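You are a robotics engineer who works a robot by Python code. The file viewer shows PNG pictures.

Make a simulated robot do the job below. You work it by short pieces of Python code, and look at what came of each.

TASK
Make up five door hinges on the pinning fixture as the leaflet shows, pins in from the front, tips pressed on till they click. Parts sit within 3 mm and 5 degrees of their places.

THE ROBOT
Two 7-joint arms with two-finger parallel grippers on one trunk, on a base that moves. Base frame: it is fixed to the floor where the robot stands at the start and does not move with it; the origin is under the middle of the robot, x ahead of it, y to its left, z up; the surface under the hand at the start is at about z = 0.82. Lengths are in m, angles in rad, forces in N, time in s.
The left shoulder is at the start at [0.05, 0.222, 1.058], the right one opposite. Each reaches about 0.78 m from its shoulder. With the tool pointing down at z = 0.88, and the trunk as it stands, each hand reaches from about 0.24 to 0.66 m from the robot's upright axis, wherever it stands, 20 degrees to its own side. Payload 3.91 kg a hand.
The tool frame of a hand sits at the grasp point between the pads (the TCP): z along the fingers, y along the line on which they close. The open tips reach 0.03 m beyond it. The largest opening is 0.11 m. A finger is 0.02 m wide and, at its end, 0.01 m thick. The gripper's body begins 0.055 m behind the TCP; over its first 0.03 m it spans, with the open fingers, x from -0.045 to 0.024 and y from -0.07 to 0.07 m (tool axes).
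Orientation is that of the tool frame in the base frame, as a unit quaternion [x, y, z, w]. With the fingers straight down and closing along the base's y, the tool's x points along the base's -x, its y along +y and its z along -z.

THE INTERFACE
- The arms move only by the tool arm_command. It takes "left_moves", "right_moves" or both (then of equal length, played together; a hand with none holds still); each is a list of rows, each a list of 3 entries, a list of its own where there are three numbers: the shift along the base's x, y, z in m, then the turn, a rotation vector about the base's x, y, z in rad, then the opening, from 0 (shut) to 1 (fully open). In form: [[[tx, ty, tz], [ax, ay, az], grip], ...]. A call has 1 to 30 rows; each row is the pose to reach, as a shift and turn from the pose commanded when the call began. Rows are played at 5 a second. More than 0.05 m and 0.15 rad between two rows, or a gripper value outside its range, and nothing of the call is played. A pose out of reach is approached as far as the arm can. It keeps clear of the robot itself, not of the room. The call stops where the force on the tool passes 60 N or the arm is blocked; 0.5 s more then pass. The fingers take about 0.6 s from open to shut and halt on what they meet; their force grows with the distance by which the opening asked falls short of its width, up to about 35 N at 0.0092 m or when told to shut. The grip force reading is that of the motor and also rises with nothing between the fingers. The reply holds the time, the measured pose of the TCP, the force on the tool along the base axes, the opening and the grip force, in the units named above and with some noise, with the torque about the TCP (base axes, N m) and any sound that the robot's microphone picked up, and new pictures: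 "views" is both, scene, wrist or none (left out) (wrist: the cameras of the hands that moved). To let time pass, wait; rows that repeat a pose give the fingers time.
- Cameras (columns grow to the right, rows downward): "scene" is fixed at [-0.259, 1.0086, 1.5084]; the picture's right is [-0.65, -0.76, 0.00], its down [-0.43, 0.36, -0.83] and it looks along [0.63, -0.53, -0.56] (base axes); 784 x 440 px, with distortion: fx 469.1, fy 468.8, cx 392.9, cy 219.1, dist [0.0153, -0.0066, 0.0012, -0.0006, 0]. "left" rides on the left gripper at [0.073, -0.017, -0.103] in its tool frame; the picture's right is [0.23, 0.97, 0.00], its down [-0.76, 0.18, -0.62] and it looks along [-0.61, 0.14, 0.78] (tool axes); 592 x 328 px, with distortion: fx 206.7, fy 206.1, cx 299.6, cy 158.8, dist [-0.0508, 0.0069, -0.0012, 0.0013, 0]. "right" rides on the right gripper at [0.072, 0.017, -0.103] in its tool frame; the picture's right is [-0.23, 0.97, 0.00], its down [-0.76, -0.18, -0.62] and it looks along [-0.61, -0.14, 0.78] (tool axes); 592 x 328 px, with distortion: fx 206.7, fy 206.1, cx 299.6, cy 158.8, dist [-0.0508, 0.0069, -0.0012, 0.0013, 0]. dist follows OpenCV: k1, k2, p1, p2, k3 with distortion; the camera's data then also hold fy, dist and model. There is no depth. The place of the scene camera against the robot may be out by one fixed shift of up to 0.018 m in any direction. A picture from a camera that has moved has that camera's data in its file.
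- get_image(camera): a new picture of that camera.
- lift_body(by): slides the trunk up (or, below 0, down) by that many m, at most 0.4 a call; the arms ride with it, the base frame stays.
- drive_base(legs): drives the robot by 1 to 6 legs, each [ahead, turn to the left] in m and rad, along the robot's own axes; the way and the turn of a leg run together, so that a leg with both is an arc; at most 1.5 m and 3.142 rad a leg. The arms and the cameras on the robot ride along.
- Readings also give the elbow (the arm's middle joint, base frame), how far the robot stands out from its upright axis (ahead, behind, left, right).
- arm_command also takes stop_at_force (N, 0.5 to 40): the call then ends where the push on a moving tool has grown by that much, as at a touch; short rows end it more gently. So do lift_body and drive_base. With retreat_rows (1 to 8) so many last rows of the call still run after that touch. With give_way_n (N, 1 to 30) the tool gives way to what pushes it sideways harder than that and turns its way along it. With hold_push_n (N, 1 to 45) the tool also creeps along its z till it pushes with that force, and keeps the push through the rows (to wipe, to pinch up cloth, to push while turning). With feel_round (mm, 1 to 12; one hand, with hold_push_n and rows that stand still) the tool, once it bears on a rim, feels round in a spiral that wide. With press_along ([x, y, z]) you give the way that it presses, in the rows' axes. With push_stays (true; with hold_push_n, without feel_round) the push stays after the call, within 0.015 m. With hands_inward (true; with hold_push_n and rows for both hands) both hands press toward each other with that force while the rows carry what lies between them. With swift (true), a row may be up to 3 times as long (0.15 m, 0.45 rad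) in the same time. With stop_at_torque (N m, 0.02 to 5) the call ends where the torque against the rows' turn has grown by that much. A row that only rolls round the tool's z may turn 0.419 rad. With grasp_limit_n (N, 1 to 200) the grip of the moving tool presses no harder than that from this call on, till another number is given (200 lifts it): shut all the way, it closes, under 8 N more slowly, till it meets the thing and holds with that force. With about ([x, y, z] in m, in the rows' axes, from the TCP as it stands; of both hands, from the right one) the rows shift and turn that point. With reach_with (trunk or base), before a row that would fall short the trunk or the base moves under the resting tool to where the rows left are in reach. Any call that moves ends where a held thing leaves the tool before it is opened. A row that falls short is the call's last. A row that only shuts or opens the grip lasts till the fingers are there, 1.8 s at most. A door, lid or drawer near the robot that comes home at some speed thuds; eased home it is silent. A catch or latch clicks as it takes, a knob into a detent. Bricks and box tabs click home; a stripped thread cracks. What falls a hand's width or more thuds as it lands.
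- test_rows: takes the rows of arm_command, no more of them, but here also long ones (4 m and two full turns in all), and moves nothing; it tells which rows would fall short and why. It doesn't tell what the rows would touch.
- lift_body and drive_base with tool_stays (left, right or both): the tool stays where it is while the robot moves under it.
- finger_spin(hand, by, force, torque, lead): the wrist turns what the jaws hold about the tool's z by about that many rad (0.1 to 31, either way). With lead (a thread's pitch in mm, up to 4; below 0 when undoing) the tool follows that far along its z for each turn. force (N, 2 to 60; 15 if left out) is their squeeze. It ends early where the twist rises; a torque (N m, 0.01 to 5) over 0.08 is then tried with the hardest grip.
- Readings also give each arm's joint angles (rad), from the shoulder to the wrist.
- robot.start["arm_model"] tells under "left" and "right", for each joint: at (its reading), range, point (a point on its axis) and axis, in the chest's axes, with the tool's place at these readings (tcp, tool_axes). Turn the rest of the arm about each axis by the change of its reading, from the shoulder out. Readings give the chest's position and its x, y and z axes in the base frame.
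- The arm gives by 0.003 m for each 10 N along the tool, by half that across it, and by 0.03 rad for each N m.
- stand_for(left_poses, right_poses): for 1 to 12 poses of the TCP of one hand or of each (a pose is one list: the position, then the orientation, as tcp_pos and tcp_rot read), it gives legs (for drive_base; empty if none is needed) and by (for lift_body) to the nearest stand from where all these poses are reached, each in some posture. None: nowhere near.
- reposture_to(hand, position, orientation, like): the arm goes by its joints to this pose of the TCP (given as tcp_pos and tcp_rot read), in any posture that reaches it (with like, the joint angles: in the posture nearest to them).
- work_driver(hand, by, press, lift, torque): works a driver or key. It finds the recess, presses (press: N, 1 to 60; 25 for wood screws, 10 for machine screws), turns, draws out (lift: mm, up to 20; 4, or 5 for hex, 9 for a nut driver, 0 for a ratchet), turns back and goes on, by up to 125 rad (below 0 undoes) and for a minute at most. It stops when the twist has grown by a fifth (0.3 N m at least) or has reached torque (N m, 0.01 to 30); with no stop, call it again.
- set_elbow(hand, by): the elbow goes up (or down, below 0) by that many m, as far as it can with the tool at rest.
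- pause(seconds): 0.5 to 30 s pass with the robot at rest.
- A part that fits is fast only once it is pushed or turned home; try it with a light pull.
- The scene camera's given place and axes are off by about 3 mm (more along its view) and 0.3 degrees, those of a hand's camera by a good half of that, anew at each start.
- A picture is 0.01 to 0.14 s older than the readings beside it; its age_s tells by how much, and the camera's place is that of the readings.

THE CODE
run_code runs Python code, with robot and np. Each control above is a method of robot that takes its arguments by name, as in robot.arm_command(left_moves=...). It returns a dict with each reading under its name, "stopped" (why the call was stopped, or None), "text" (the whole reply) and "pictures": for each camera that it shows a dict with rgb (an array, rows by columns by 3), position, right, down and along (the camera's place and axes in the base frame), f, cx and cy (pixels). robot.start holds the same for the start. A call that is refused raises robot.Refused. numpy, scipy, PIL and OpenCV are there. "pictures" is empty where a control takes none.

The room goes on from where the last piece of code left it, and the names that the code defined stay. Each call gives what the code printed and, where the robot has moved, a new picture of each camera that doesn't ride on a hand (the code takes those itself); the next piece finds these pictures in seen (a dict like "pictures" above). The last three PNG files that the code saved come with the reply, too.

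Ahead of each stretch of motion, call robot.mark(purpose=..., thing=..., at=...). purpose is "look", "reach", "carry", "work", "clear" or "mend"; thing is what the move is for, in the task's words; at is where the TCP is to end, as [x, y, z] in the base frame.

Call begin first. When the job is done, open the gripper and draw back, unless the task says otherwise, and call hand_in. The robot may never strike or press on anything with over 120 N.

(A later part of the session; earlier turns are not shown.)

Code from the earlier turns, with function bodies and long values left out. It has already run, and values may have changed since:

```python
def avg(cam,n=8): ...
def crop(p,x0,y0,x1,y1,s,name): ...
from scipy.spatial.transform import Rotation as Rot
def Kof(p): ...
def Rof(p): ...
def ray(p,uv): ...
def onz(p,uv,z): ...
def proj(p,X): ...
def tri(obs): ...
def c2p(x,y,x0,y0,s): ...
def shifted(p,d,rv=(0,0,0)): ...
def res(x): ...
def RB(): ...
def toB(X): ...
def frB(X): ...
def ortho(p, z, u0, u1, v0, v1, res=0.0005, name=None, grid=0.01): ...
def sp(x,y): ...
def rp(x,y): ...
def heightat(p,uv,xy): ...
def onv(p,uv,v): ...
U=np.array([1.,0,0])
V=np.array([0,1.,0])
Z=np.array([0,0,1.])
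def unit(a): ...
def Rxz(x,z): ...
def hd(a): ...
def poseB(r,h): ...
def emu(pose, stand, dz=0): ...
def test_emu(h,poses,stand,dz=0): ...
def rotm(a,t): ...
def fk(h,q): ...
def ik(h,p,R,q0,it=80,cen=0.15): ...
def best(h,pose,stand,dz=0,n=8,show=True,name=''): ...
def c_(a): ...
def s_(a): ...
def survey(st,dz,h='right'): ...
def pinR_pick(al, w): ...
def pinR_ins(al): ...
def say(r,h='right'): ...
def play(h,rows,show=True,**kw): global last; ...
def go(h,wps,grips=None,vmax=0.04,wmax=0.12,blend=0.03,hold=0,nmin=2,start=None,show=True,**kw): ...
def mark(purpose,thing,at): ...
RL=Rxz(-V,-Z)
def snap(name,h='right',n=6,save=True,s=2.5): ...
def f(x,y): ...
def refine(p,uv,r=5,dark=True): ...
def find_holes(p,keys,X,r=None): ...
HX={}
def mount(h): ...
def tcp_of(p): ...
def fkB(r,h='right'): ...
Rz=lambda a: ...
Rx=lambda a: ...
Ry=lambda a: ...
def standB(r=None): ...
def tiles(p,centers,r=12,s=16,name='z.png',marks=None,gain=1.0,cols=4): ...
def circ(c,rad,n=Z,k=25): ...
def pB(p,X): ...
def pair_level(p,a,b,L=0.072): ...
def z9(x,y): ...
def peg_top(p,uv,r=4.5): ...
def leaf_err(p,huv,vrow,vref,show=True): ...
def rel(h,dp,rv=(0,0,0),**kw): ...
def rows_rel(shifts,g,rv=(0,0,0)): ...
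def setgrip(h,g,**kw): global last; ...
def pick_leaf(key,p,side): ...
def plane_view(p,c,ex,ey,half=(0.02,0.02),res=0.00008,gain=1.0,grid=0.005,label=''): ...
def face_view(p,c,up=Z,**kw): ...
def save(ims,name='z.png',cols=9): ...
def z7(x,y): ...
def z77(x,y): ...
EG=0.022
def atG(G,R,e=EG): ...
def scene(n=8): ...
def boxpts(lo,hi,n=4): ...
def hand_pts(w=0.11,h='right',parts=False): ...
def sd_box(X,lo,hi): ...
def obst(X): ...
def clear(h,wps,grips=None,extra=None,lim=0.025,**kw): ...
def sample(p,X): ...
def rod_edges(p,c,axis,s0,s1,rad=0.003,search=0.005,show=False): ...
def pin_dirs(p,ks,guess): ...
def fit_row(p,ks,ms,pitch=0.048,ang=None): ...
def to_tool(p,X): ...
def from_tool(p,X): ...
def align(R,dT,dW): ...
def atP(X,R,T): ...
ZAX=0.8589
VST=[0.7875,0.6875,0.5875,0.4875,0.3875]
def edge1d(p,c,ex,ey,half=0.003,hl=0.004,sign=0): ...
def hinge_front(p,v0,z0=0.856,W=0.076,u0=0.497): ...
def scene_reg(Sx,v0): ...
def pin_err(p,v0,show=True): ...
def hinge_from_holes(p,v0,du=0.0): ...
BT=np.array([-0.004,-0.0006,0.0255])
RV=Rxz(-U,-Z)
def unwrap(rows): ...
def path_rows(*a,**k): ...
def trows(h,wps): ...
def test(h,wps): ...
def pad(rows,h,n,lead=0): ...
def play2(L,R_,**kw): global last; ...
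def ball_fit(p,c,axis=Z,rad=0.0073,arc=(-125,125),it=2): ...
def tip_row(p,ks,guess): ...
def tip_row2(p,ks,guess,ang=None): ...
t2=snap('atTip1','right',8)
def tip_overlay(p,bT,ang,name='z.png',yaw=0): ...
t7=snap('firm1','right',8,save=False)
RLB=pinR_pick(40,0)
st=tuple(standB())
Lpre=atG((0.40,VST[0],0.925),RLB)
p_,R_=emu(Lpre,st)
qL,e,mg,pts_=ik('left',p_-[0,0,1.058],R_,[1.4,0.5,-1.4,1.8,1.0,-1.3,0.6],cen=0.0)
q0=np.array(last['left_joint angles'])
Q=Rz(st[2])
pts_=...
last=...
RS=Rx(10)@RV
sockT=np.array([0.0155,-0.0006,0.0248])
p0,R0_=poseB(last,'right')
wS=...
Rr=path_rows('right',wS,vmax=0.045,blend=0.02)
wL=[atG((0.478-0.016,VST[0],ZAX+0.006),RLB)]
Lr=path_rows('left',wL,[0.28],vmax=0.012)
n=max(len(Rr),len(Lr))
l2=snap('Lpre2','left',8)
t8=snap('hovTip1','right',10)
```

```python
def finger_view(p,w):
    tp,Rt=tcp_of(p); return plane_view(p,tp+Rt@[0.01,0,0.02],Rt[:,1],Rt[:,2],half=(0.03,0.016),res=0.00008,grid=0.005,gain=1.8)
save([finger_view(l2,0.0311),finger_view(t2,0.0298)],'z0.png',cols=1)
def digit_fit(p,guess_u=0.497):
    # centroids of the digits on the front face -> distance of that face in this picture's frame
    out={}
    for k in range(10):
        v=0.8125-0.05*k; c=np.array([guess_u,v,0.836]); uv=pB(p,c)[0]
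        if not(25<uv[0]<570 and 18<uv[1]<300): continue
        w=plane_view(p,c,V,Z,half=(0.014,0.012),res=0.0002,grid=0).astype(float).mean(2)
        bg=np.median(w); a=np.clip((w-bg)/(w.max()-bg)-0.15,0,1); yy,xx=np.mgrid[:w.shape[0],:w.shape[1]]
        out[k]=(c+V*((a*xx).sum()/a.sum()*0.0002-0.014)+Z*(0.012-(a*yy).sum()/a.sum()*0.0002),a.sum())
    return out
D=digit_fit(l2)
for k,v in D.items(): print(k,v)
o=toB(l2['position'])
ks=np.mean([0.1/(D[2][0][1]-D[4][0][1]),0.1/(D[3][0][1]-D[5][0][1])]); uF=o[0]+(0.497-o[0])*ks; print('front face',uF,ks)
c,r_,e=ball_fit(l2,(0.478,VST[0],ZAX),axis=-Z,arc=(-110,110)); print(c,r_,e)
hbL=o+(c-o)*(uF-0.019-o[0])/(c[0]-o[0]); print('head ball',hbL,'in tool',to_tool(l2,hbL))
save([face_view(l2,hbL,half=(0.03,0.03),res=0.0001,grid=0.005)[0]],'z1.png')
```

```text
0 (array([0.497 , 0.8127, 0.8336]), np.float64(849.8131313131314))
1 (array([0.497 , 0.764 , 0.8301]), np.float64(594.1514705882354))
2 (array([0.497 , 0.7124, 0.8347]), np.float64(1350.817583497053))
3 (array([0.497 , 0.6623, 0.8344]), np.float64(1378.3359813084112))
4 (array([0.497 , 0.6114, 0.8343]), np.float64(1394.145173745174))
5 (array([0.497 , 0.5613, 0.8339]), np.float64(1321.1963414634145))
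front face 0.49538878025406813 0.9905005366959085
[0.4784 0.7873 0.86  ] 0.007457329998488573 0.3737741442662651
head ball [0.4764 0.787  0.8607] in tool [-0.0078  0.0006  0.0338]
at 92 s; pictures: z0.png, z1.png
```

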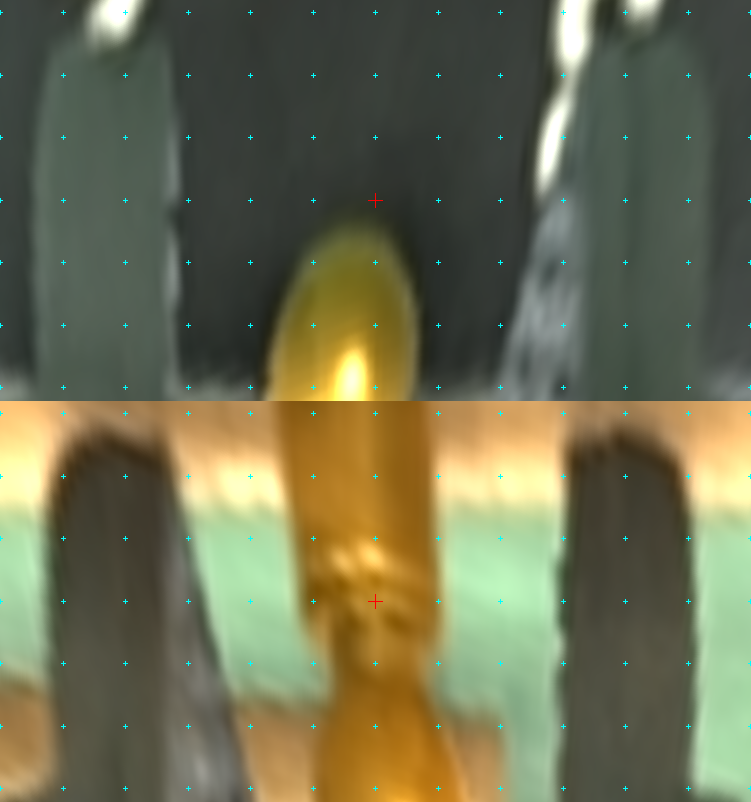

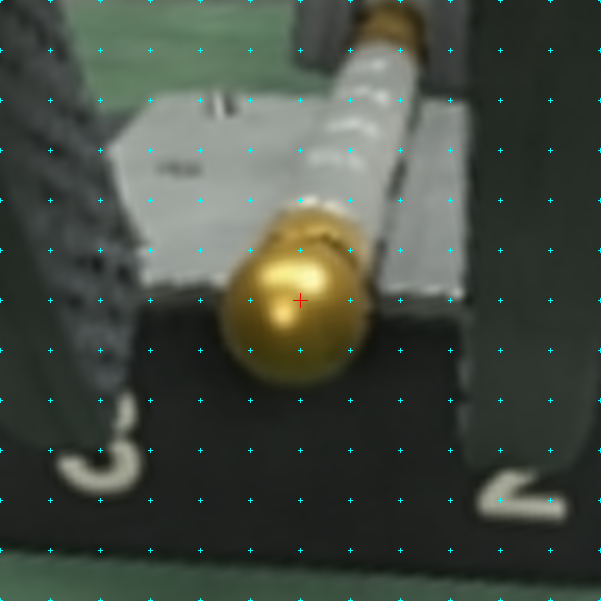

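```python
def hinge_back(p,v0,z0=0.856,W=0.076,u0=0.596):
    z=z0; vc=v0; ub=u0
    for it in range(3):
        a=edge1d(p,(ub-0.012,vc+W/2,z),V,U,half=0.005,hl=0.007,sign=-1); b=edge1d(p,(ub-0.012,vc-W/2,z),V,U,half=0.005,hl=0.007,sign=1)
        o=toB(p['position']); k=W/(a[1]-b[1]); a=o+(a-o)*k; b=o+(b-o)*k; z=a[2]; vc=(a[1]+b[1])/2
        fa=edge1d(p,(ub,vc+0.024,z),U,V,half=0.005,hl=0.008,sign=-1); fb=edge1d(p,(ub,vc-0.024,z),U,V,half=0.005,hl=0.008,sign=-1)
        ub=(fa[0]+fb[0])/2
    return np.array([ub,vc,z+0.0033]),(fb[0]-fa[0])/0.048
hb_,yw=hinge_back(t8,VST[0]); print('back',hb_,yw)
print('holes',hinge_from_holes(t8,VST[0],0.036))
sk=from_tool(t8,sockT); print('socket',sk,(hb_-sk)*1000)
print(rod_edges(t8,hb_,U,0.003,0.005,rad=0.003,search=0.002))
tp,Rt=tcp_of(t8)
save([plane_view(t8,hb_+[0.012,0,0],Rt[:,1],Rt[:,0],half=(0.02,0.03),res=0.00006,grid=0.002,gain=1.2)],'z1.png')
BT2=sockT-[0.0195,0,0]
tip_overlay(t8,BT2-[0.0005,0,0],0,'z0.png')
```

```text
back [0.5942 0.7884 0.8598] -0.00781555046289184
holes [0.5443 0.7883 0.8599]
socket [0.6111 0.7889 0.8602] [-16.8432  -0.4641  -0.4324]
(array([0.5982, 0.7883, 0.8598]), np.float64(0.005799999999999965), np.float64(9.99999999999569e-05))
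at 92 s; pictures: z1.png, z0.png
```

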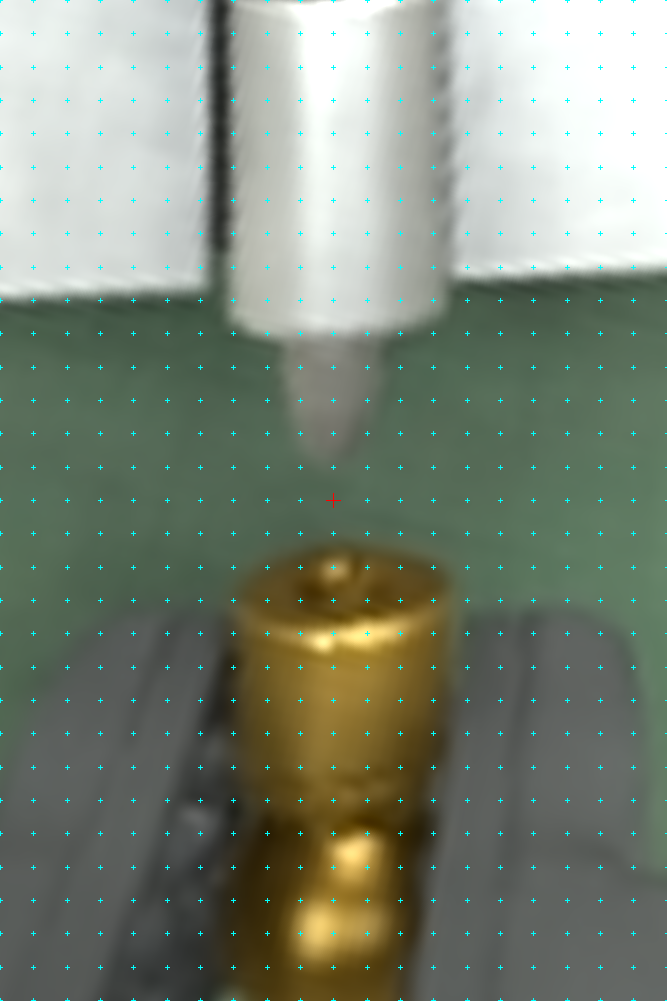

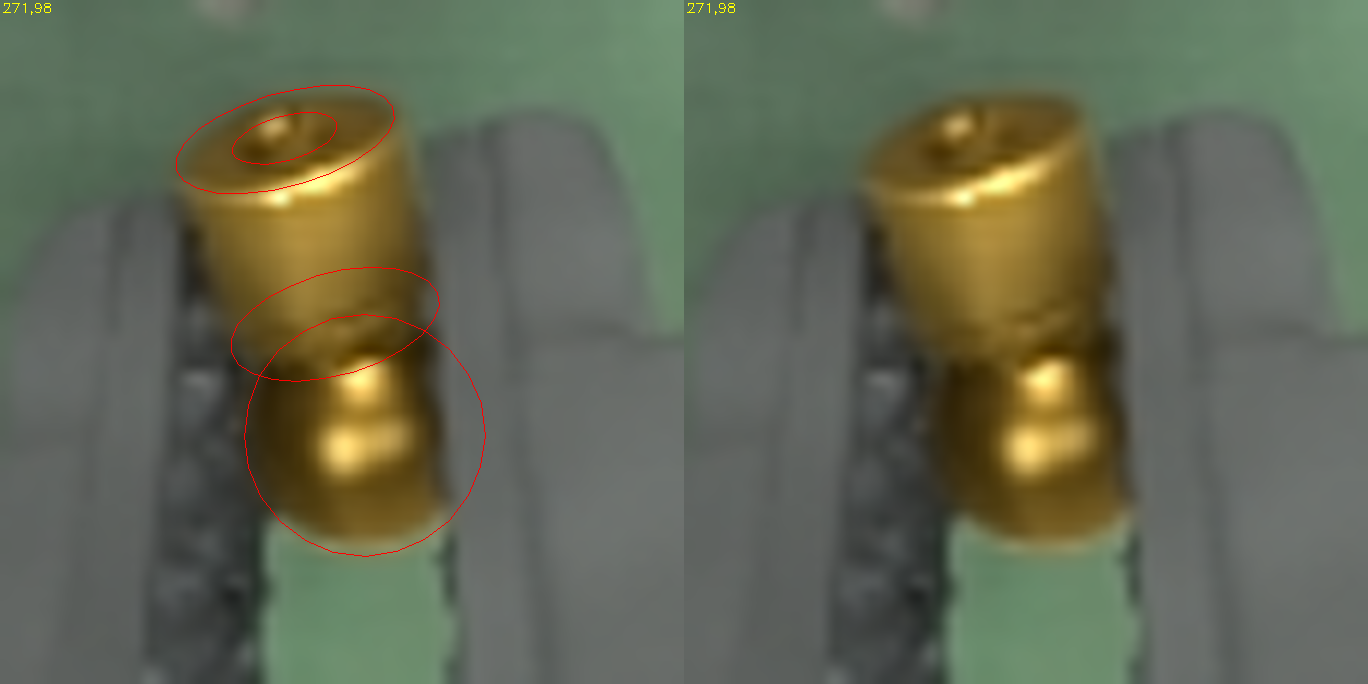

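```python
hbL=np.array([0.4764,0.7875,0.8597])
cs=hbL+[0.1343,0.0008,0]; cb=cs+[0.0195,0,0]
tiles(l2,[pB(l2,cs)[0]],r=14,s=24,marks=[pB(l2,circ(cs,0.0063,U)),pB(l2,circ(hbL+[0.117,0,0],0.0063,U)),pB(l2,circ(cb,0.0073,cb-toB(l2['position'])))],name='z0.png',gain=1.6)
d=hbL-[0.0015,0,0]-from_tool(l2,[0,-0.0002,EG]); print(d)
mark('reach','pin head',poseB(last,'left')[0]+d)
rel('left',d,vmax=0.008,stop_at_force=5)
l3=snap('Lat','left',8,save=False)
D=digit_fit(l3); o=toB(l3['position']); ks=np.mean([0.1/(D[2][0][1]-D[4][0][1]),0.1/(D[3][0][1]-D[5][0][1])]); uF=o[0]+(0.497-o[0])*ks; print('front face',uF,ks)
c,r_,e=ball_fit(l3,(uF-0.019,VST[0],ZAX),axis=-Z,arc=(-130,130)); print(c,r_,e,'in tool',to_tool(l3,c))
save([face_view(l3,c,half=(0.03,0.03),res=0.0001,grid=0.005)[0]],'z1.png')
```

```text
[ 0.0121  0.0013 -0.005 ]
t=92.8 stop=None p=[0.4595 0.788  0.8777] x=[-0.7662 -0.0025 -0.6426] z=[ 0.6426 -0.0016 -0.7662] F=[ 1.2469  0.5434 -0.4   ] M=[ 0.0174 -0.0141  0.02  ] w=0.0311 ff=0.0 q=[1.293, 0.276, -1.356, 1.686, 0.908, -1.161, 0.665]
   >> left joints allow a turn about the tool's z of: [4.538, -3.142]
Traceback (most recent call last):
  File "code69", line 9, in <module>
    D=digit_fit(l3); o=toB(l3['position']); ks=np.mean([0.1/(D[2][0][1]-D[4][0][1]),0.1/(D[3][0][1]-D[5][0][1])]); uF=o[0]+(0.497-o[0])*ks; print('front face',uF,ks)
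                                                                                                    ~^^^
KeyError: 5
at 93 s; pictures: scene, z0.png
```

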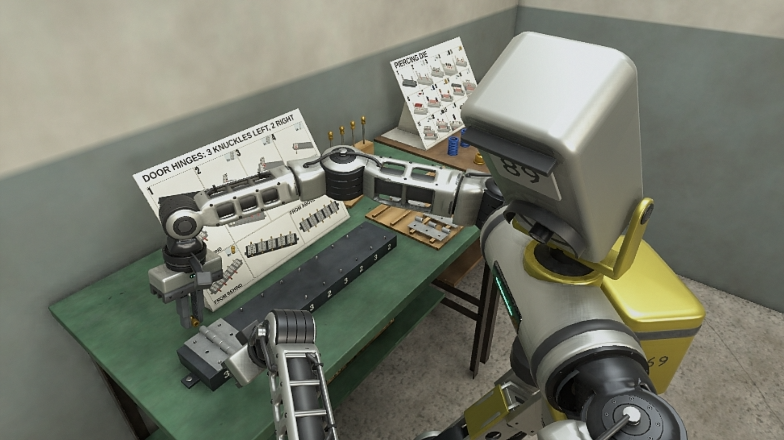

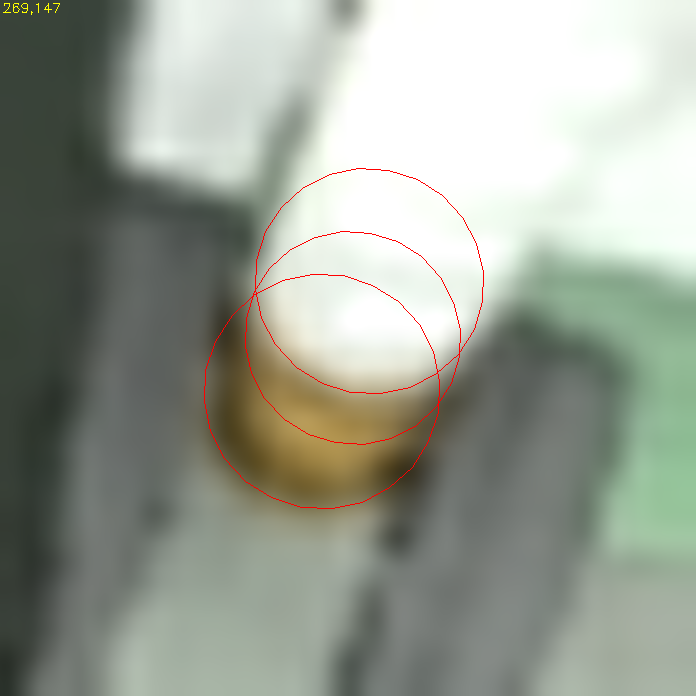

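```python
o=toB(l3['position']); ks=0.1/(D[2][0][1]-D[4][0][1]); uF=o[0]+(0.497-o[0])*ks; print('front face',uF,ks)
c,r_,e=ball_fit(l3,(uF-0.019,VST[0],ZAX),axis=-Z,arc=(-130,130)); print(c,r_,e,'in tool',to_tool(l3,c))
save([face_view(l3,c,half=(0.03,0.03),res=0.0001,grid=0.005)[0]],'z1.png')
```

```text
front face 0.4966839197592683 0.9979925684995303
[0.4774 0.7889 0.8586] 0.007093871257911856 0.43810148689235345 in tool [-0.0019 -0.0002  0.0241]
at 93 s; pictures: z1.png
```

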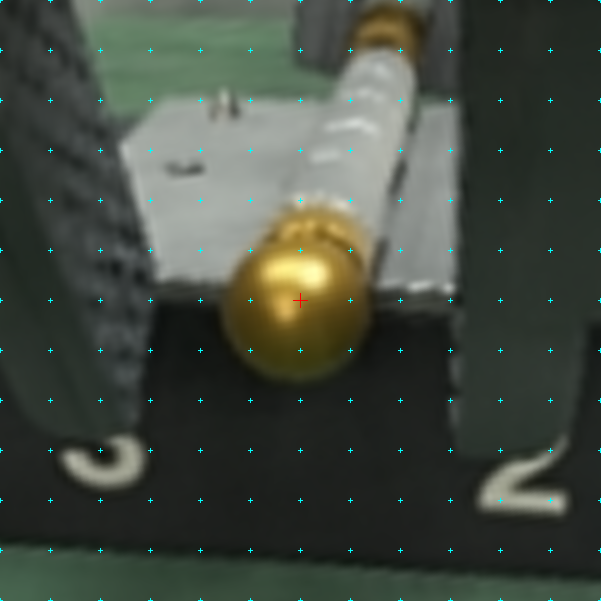

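```python
sh=(0.0008,0.0,-0.0007)
play('left',rows_rel([sh],0.17)+rows_rel([sh]*3,0.0),grasp_limit_n=200)
pL0,_=poseB(last,'left')
mark('work','pin head',pL0)
play('left',rows_rel([(0.003,0,0),(0.006,0,0),(0.008,0,0),(0.008,0,0),(0.008,0,0)],0.0)); print(toB(last['left_mean force']),poseB(last,'left')[0]-pL0)
t9=snap('hovTip1b','right',10,save=False)
hb_,yw=hinge_back(t9,VST[0]); sk=from_tool(t9,sockT); print('back',hb_,yw,'socket',(hb_-sk)*1000)
tp,Rt=tcp_of(t9)
save([plane_view(t9,hb_+[0.012,0,0],Rt[:,1],Rt[:,0],half=(0.02,0.03),res=0.00006,grid=0.002,gain=1.2)],'z1.png')
```

```text
t=93.7 stop=None p=[0.4597 0.7883 0.8774] x=[-0.7632 -0.004  -0.6461] z=[ 0.6461  0.0006 -0.7632] F=[-1.0732 -0.6843  1.9   ] M=[ 0.0054 -0.0217  0.01  ] w=0.0124 ff=35.6 q=[1.293, 0.278, -1.354, 1.684, 0.908, -1.159, 0.661]
   >> left joints allow a turn about the tool's z of: [4.538, -3.142]
t=94.8 stop=None p=[0.4633 0.788  0.8766] x=[-0.7717  0.002  -0.636 ] z=[ 0.6359 -0.0023 -0.7717] F=[-13.3715  -2.5717   2.    ] M=[-0.0544  0.2169 -0.07  ] w=0.0125 ff=34.6 q=[1.299, 0.26, -1.356, 1.656, 0.922, -1.162, 0.644]
   >> left joints allow a turn about the tool's z of: [4.538, -3.142]
[-13.1103  -2.3632   1.41  ] [ 0.0036 -0.0003 -0.0008]
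back [0.5949 0.7875 0.8595] -0.0050930861345647544 socket [-15.468   -0.2957  -1.9883]
at 95 s; pictures: scene, z1.png
```

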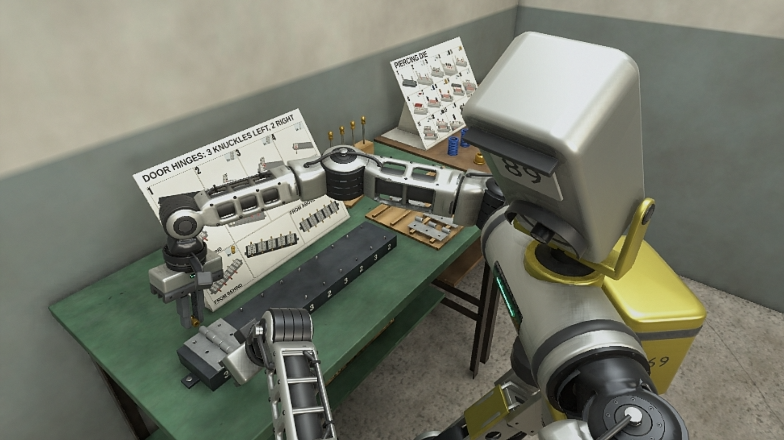

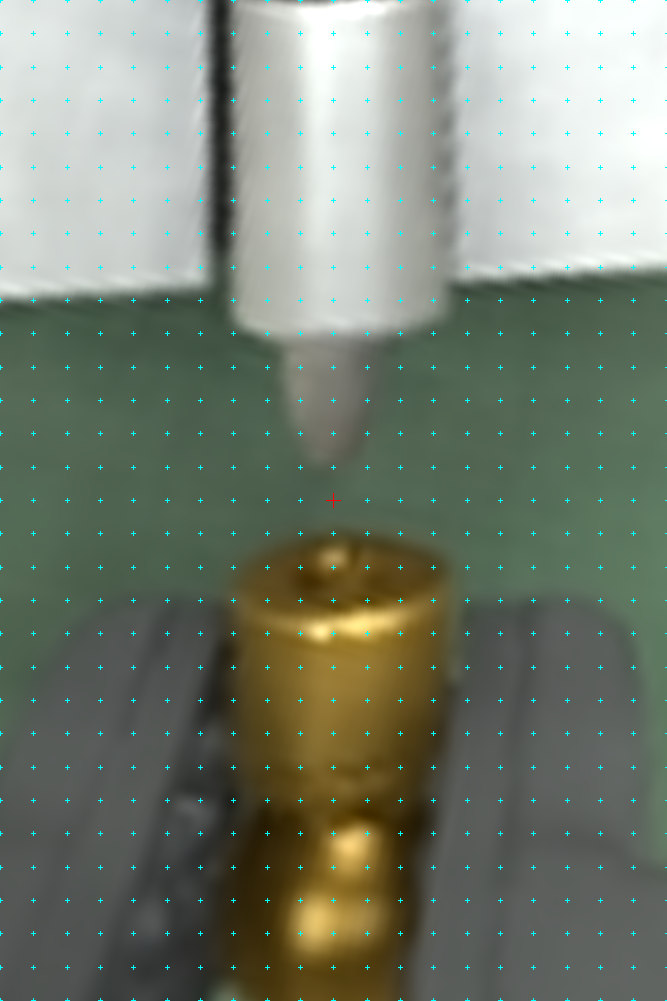

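```python
print('holes',hinge_from_holes(t9,VST[0],0.036),'socket',sk)
print(last['chest position'],last['chest axes'],toB(last['right_tcp_pos']))
for q in (t8,t9):
    o=toB(q['position'])
    pg=[peg_top(q,pB(q,[0.581,v,0.8595])[0]) for v in (0.7125,0.6125)]
    print(pair_level(q,*pg,0.1),from_tool(q,sockT))
l4=snap('Lpush','left',8,save=False)
crop(l4,250,90,350,190,9,'z0.png')
```

```text
holes [0.5448 0.7875 0.8601] socket [0.6104 0.7878 0.8615]
[-0.0654, 0.4974, 1.056] [[0.5661, 0.8243, 0.0011], [-0.8243, 0.5661, -0.0007], [-0.0012, -0.0006, 1.0]] [0.6255 0.7851 0.8865]
[[0.5798 0.7134 0.8596]
 [0.5794 0.6134 0.8596]] [0.6111 0.7889 0.8603]
[[0.5807 0.7123 0.859 ]
 [0.5803 0.6123 0.859 ]] [0.6104 0.7878 0.8615]
at 95 s; pictures: z0.png
```

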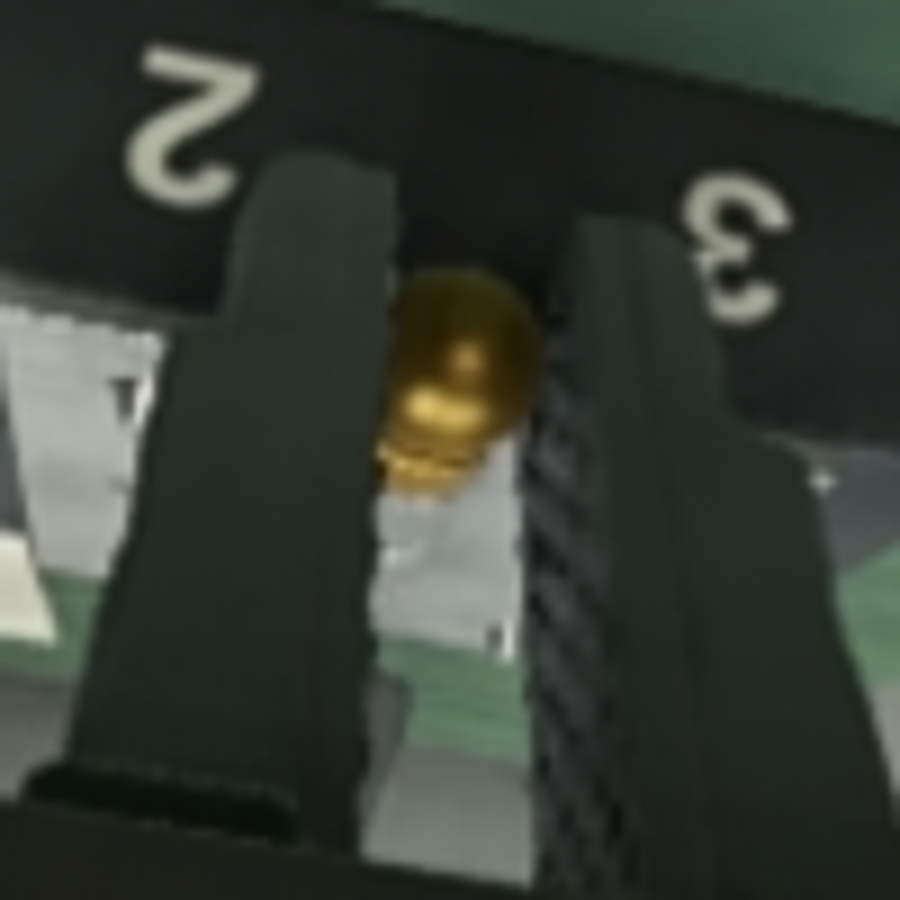

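```python
def tip_err(p,v0,name='z1.png'):
    hb_,yw=hinge_back(p,v0); hh=hinge_from_holes(p,v0,0.036); hb_[2]=(hb_[2]+hh[2])/2
    sk=from_tool(p,sockT); print('back',hb_,'ERR',(hb_-sk)*1000)
    tp,Rt=tcp_of(p)
    save([plane_view(p,hb_+[0.008,0,0],Rt[:,1],Rt[:,0],half=(0.02,0.025),res=0.00006,grid=0.002,gain=1.2)],name)
    return hb_-sk
mark('work','tip',atP((0.595,VST[0],ZAX),RS,sockT)[0])
play('right',rows_rel([(-0.0015,-0.0008,-0.0018),(-0.003,-0.001,-0.0022)],0.0))
t10=snap('hovTip1c','right',10,save=False); e=tip_err(t10,VST[0])
```

```text
t=96.4 stop=None p=[0.6249 0.7837 0.8813] x=[-1.      0.      0.0052] z=[-0.0051  0.173  -0.9849] F=[-0.4666  0.2057 -0.6   ] M=[-0.0162 -0.0271  0.    ] w=0.0126 ff=34.0 q=[1.682, 0.417, -1.782, 0.899, 1.82, -1.346, 1.206]
   >> right joints allow a turn about the tool's z of: [1.745, -4.189]
back [0.5955 0.7887 0.8593] ERR [-13.1003   2.0106   2.4624]
at 96 s; pictures: scene, z1.png
```

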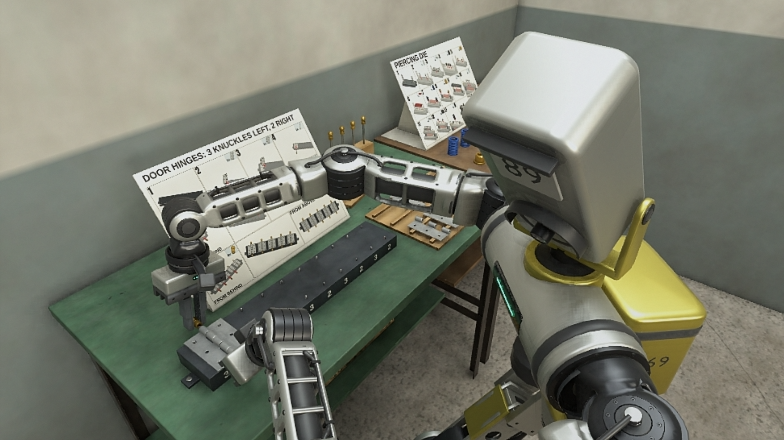

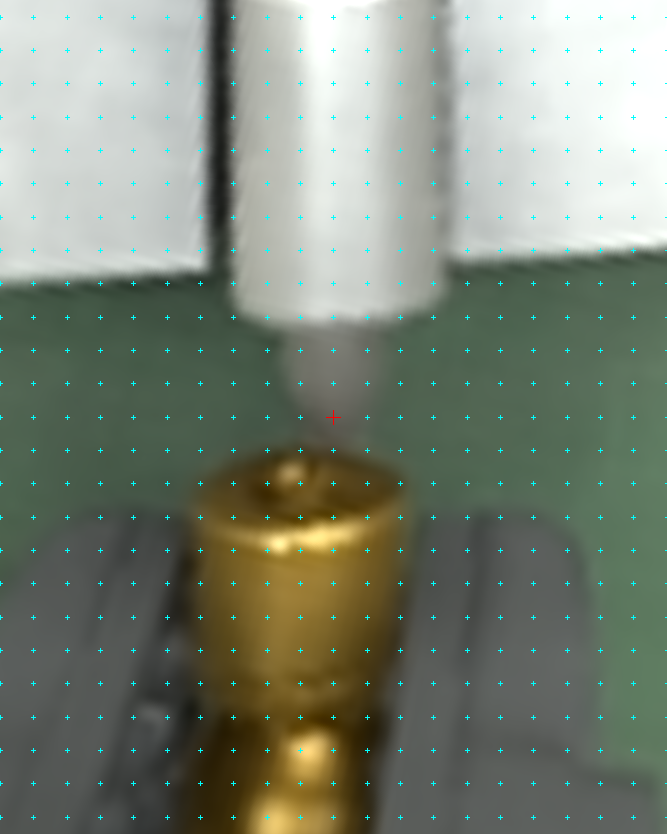

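```python
play('right',rows_rel([(-0.0005,0.0014,0.002),(-0.001,0.0015,0.0021)],0.0)); print(toB(last['left_wrist_force']))
t11=snap('hovTip1d','right',10,save=False); e=tip_err(t11,VST[0])
```

```text
t=96.9 stop=None p=[0.6223 0.7839 0.8848] x=[-1.      0.0002  0.0032] z=[-0.0031  0.1728 -0.985 ] F=[-0.1849  0.553   0.    ] M=[-0.0076  0.0119  0.01  ] w=0.0126 ff=34.3 q=[1.684, 0.414, -1.778, 0.892, 1.82, -1.353, 1.206]
   >> right joints allow a turn about the tool's z of: [1.745, -4.189]
[-13.3827  -2.1596   0.8   ]
back [0.5948 0.7872 0.8592] ERR [-13.105    1.1641   0.4611]
at 97 s; pictures: scene, z1.png
```

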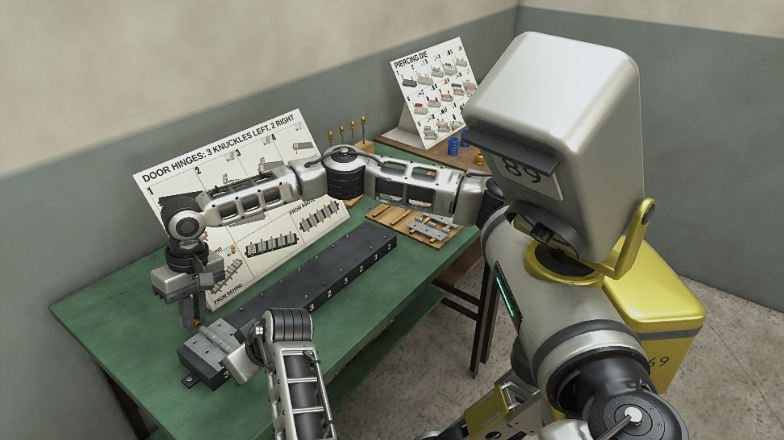

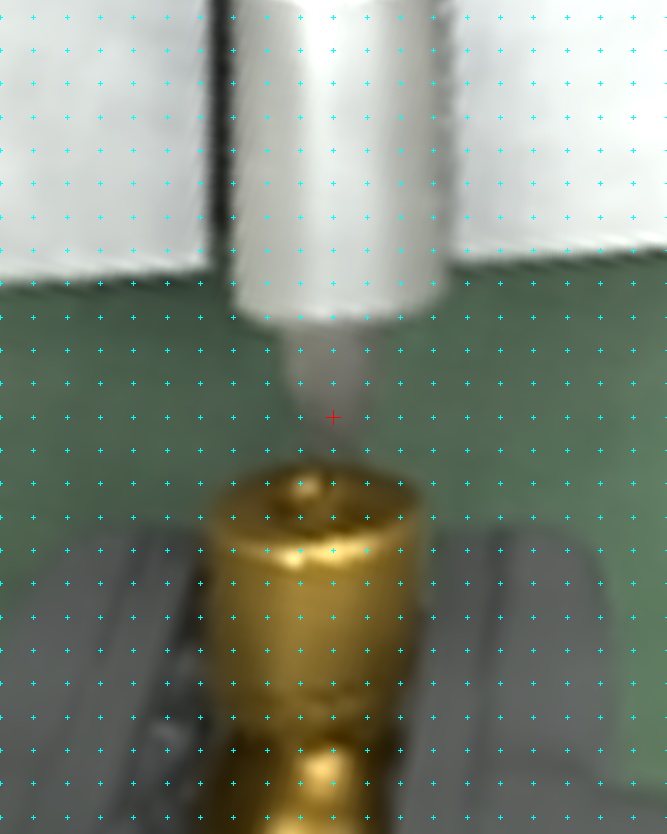

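```python
rows=rows_rel([(-0.0015,0.0007,0.0003)]+[(-0.002*k,0.0007,0.0003) for k in range(2,11)],0.0)
play('right',rows,stop_at_force=11); print(toB(last['left_wrist_force']))
t12=snap('onTip1','right',10,save=False); e=tip_err(t12,VST[0])
```

```text
t=99.5 stop=stopped in row 10 (right hand): the force on the tool changed by as much as was asked; the commanded pose now lies on the row's line, as far along as the tool got p=[0.6111 0.7831 0.8826] x=[-1.      0.0045 -0.001 ] z=[ 0.0018  0.1782 -0.984 ] F=[-1.9623 -0.9996 -0.1   ] M=[-0.0238 -0.0152 -0.03  ] w=0.0126 ff=34.0 q=[1.691, 0.44, -1.775, 0.984, 1.798, -1.335, 1.272]
   >> right joints allow a turn about the tool's z of: [1.745, -4.189]
   >> heard: snap
   >> stopped in row 10 (right hand): the force on the tool changed by as much as was asked; the commanded pose now lies on the row's line, as far along as the tool got
[0.6394 0.5754 0.5   ]
back [0.596  0.7879 0.8595] ERR [-0.6276 -0.1592 -0.0869]
at 100 s; pictures: scene, z1.png
```

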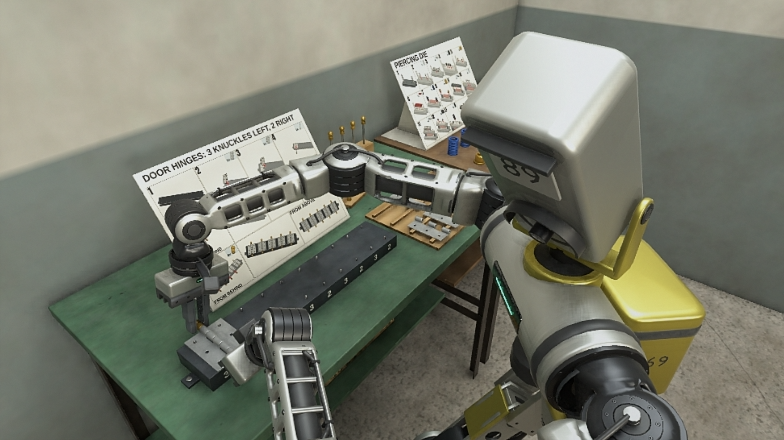

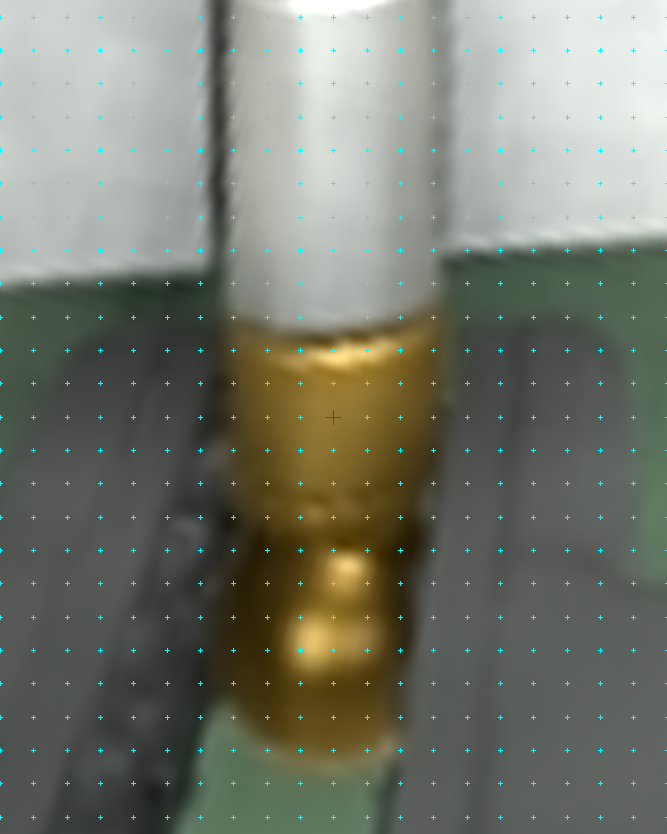

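```python
setgrip('left',0.28)
play('right',rows_rel([(0.0015,0,0),(0.003,0,0),(0.003,0,0),(0.003,0,0)],0.0)); print(toB(last['right_mean force']))
t13=snap('pullTip1','right',8,save=False); e=tip_err(t13,VST[0])
l5=snap('Lopen','left',6,save=False); crop(l5,250,90,350,190,8,'z0.png')
```

```text
t=101.2 stop=None p=[0.6103 0.7849 0.8825] x=[-0.9999 -0.0043  0.0092] z=[-0.0098  0.1695 -0.9855] F=[-4.761  -0.6876 -1.3   ] M=[-0.0337  0.0791  0.07  ] w=0.0126 ff=33.9 q=[1.684, 0.428, -1.77, 0.951, 1.808, -1.349, 1.248]
   >> right joints allow a turn about the tool's z of: [1.745, -4.189]
[-5.0596 -0.3245 -0.55  ]
back [0.5955 0.7871 0.8602] ERR [-1.2196 -0.4385  1.2507]
at 101 s; pictures: scene, z1.png, z0.png
```

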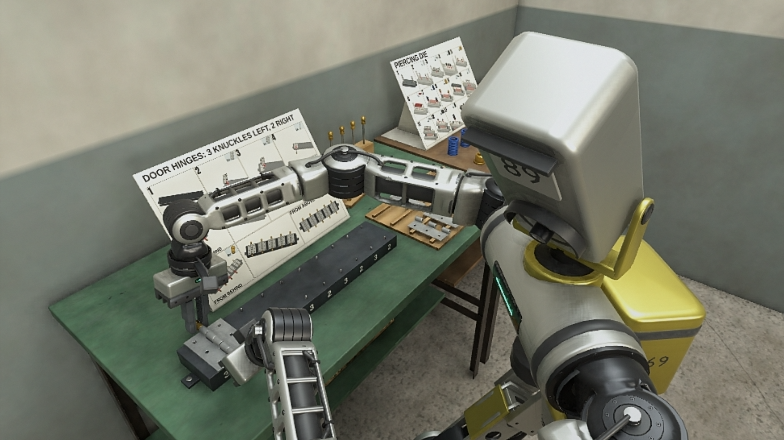

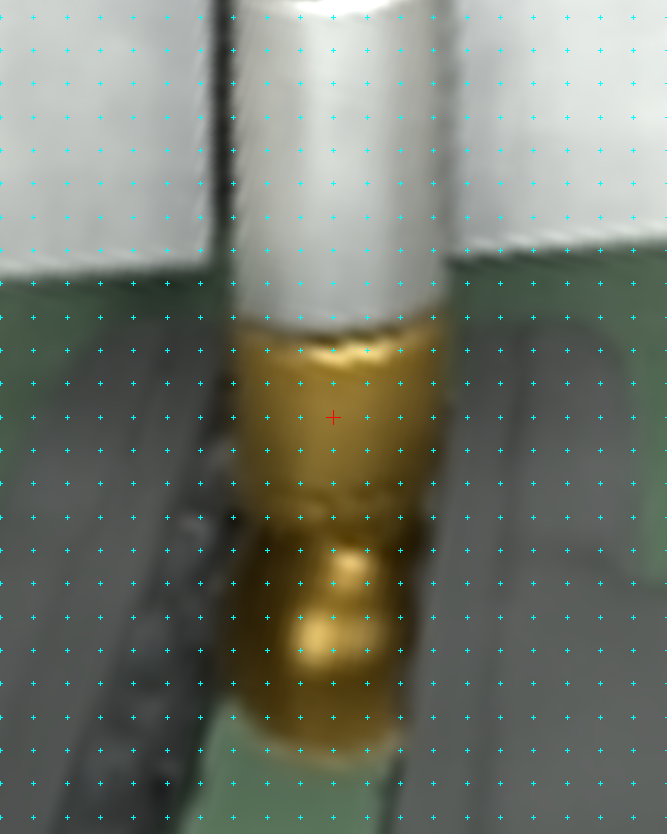

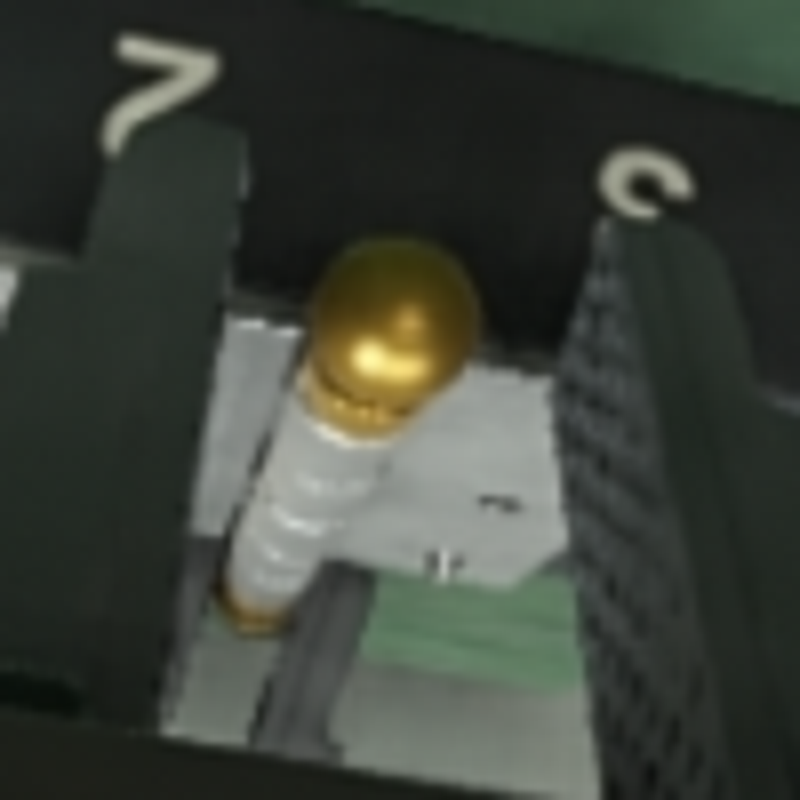

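```python
p0,_=poseB(last,'right'); pl0,_=poseB(last,'left'); st=standB()
mark('clear','tip',(0.55,0.76,0.95))
play('right',rows_rel([(-0.002,0,0)],0.2)+rows_rel([(-0.002,0,0)],0.28),show=False)
p0,_=poseB(last,'right')
parkL=np.r_[st[:2],0]+Rz(st[2])@np.array([0.45,0.26,0.97])
wR=[(p0+[0.0,-0.005,0.04],RS),((0.55,0.74,0.95),Rz(18)@RL)]
wL=[(pl0+[-0.04,0,0.03],RLB),(parkL,Rz(20)@RLB)]
clear('right',wR,[0.3,1.0]); clear('left',wL)
Rr=path_rows('right',wR,[0.3,1.0],vmax=0.03,wmax=0.135,blend=0.02); Lr=path_rows('left',wL,vmax=0.03,blend=0.02); n=max(len(Rr),len(Lr))
print(robot.test_rows(left_moves=pad(Lr,'left',n),right_moves=pad(Rr,'right',n))['text'])
```

```text
19 rows; near: {('finger', 'fixture'): (np.float64(0.0054), 0)}
12 rows; near: {('finger', 'fixture'): (np.float64(0.0142), 0)}
every row is in reach
at 102 s; pictures: scene
```

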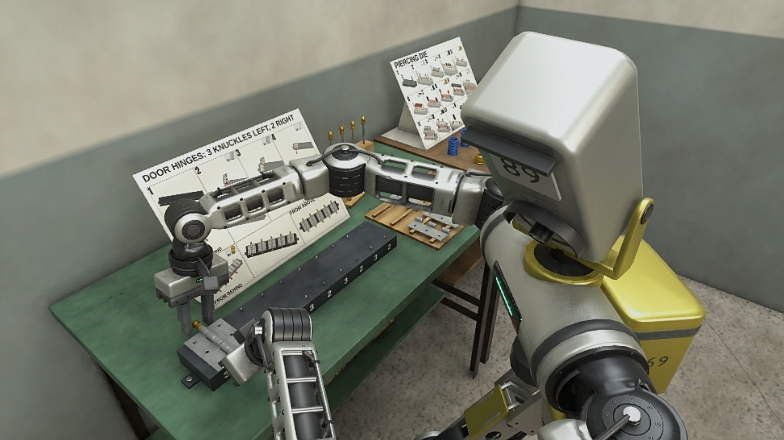

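```python
play2(pad(Lr,'left',n),pad(Rr,'right',n))
pr=snap('done1','right',6,save=False)
mark('reach','3-knuckle leaf',(0.46,0.2555,0.8595))
last=robot.drive_base(legs=[[0,np.radians(-17.7)]]); say(last); print(standB())
Sx=scene(6); crop(Sx,165,280,290,400,8,'z.png')
for k in range(4): test('right',[((0.46,0.2555-0.068*k,0.91),RL),((0.46,0.2555-0.068*k,0.8595),RL),((0.48,0.3,0.93),RL),((0.545,0.71-0.1*k,0.877),RL),((0.58,0.174-0.068*k,0.92),RL),((0.58,0.174-0.068*k,0.8595),RL),((0.545,0.66-0.1*k,0.877),RL)])
```

```text
t=106.2 stop=None p=[0.1947 0.9971 0.9709] x=[-0.7213 -0.2617 -0.6413] z=[ 0.6038  0.2161 -0.7673] F=[ 0.0104  0.5098 -0.2   ] M=[ 0.0033 -0.0315  0.    ] w=0.0308 ff=0.0 q=[1.274, 1.318, -1.009, 2.183, 1.368, -1.206, 0.468]
   >> left joints allow a turn about the tool's z of: [3.491, -2.443]
   >> right joints allow a turn about the tool's z of: [3.665, -2.618]
t=106.2 stop=None p=[0.5514 0.7416 0.9508] x=[ 0.3121 -0.95   -0.0017] z=[-0.0015  0.0013 -1.    ] F=[0.1296 0.5858 0.    ] M=[ 0.0315  0.0033 -0.01  ] w=0.109 ff=0.1 q=[1.794, 0.518, -1.662, 1.274, 1.754, -1.648, -0.382]
   >> left joints allow a turn about the tool's z of: [3.491, -2.443]
   >> right joints allow a turn about the tool's z of: [3.665, -2.618]
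t=107.7 stop=None p=[0.5996 0.5752 0.9494] x=[ 0.006  -1.     -0.0031] z=[-0.0025  0.0031 -1.    ] F=[ 0.076  -0.1192  0.2   ] M=[-0.0152  0.0238  0.03  ] w=0.109 ff=0.1 q=[1.794, 0.52, -1.66, 1.278, 1.754, -1.648, -0.377]
[ 0.0424  0.4992 25.6813]
TEST: every row is in reach
TEST: every row is in reach
TEST: every row is in reach
TEST: every row is in reach
at 108 s; pictures: scene, z.png
```

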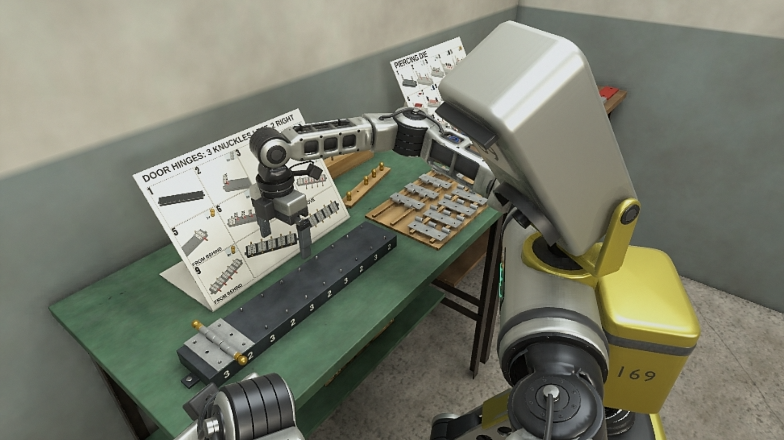

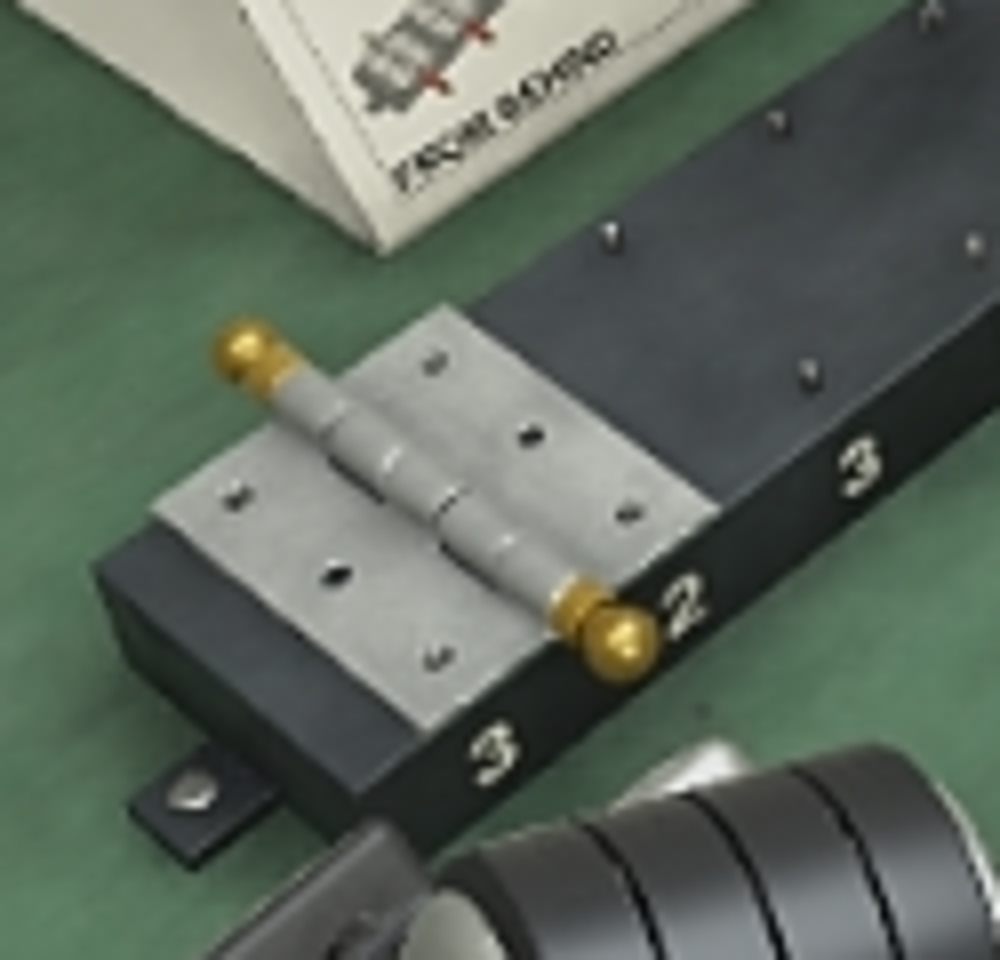

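```python
def fetch_leaf(key,lift_first=True):
    side=-1 if key[0]=='A' else 1
    c=toB(HX[key,1]); tgt=np.array([c[0]-0.0003,c[1]+side*0.0025,0.895])
    p0,_=poseB(last,'right')
    w=([(p0+[0,0,0.04],RL)] if lift_first else [])+[(np.array([tgt[0]*0.8+p0[0]*0.2,tgt[1]+0.035,0.925]),RL),(tgt,RL)]
    mark('reach','3-knuckle leaf' if side<0 else '2-knuckle leaf',tgt-[0,0,0.0355])
    go('right',w,[1.0]*len(w),vmax=0.045,blend=0.025)
    p=snap('hov'+key,'right',6,save=False)
    q=pick_leaf(key,p,side)
    assert abs(last['right_width']-0.0998)<0.0012
    huv=[refine(q,proj(q,HX[key,j])[0],7,'blue') for j in (0,2)]
    hT=to_tool(q,pair_level(q,*huv)).mean(0); print('holes in tool',hT)
    return huv,hT
def carry_leaf(key,hT,vrow,zh):
    p0,_=poseB(last,'right')
    tgt=np.array([0.5455,vrow,0])-RL@hT; tgt[2]=zh
    mark('carry','3-knuckle leaf' if key[0]=='A' else '2-knuckle leaf',np.r_[tgt[:2],0.877])
    v1=min(p0[1]+0.07,tgt[1]-0.05)
    w=[(p0+[0,0,0.042],RL),(np.array([0.7*p0[0]+0.3*tgt[0],v1,0.925]),RL),(np.array([tgt[0],tgt[1]-0.035,0.92]),RL),(tgt,RL)]
    go('right',w,vmax=0.045,blend=0.022)
    return snap('hovS'+key,'right',8,save=False)
huv,hT=fetch_leaf('A0',False)
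p=carry_leaf('A0',hT,0.7125,0.890)
d,yaw,_=leaf_err(p,huv,0.7125,0.6625); crop(p,150,0,450,200,4,'z2.png')
```

```text
t=110.5 stop=None p=[0.4593 0.2575 0.894 ] x=[-0.0024 -1.     -0.0031] z=[-0.0025  0.0031 -1.    ] F=[ 0.5314  0.0872 -1.    ] M=[-0.0098  0.0022 -0.03  ] w=0.109 ff=0.1 q=[1.824, 1.78, -1.674, 2.272, 1.627, -1.712, -0.627]
   >> right joints allow a turn about the tool's z of: [3.491, -2.269]
leaf [0.4597 0.2566 0.8365] yaw -0.0046 shift [  2.0253  -1.6231 -35.1261] rot [-0.0034 -0.0008 -0.0034]
t=112.4 stop=None p=[0.4612 0.2557 0.8595] x=[-0.0024 -1.      0.0047] z=[ 0.0038 -0.0047 -1.    ] F=[-0.8995 -0.8251 -0.5   ] M=[-0.0282 -0.0347 -0.01  ] w=0.109 ff=0.1 q=[1.747, 1.787, -1.745, 2.272, 1.536, -1.595, -0.637]
   >> right joints allow a turn about the tool's z of: [3.491, -2.269]
t=113.2 stop=None p=[0.4612 0.2557 0.8593] x=[-0.0024 -1.      0.0047] z=[ 0.0038 -0.0047 -1.    ] F=[-0.4658 -0.7163 -0.2   ] M=[-0.0315 -0.0033 -0.01  ] w=0.0998 ff=14.6 q=[1.747, 1.787, -1.745, 2.274, 1.536, -1.593, -0.637]
   >> right joints allow a turn about the tool's z of: [3.491, -2.269]
holes in tool [-0.0023 -0.0004  0.022 ]
t=116.4 stop=None p=[0.5453 0.7088 0.8907] x=[-0.0052 -1.     -0.0047] z=[-0.0037  0.0047 -1.    ] F=[ 0.9107  0.413  -0.8   ] M=[-0.0195  0.0043  0.01  ] w=0.0999 ff=15.0 q=[1.672, 0.12, -1.676, 1.023, 1.707, -1.541, -0.23]
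   >> right joints allow a turn about the tool's z of: [3.316, -2.618]
pegs [0.5082 0.6619 0.8582 0.5802 0.6616 0.8582] holes [0.5078 0.7119 0.8676 0.5798 0.7116 0.8676] 
 shift [ 0.4534 -0.0244 -9.379 ] yaw 0.0005
at 116 s; pictures: scene, z.png, z2.png
```

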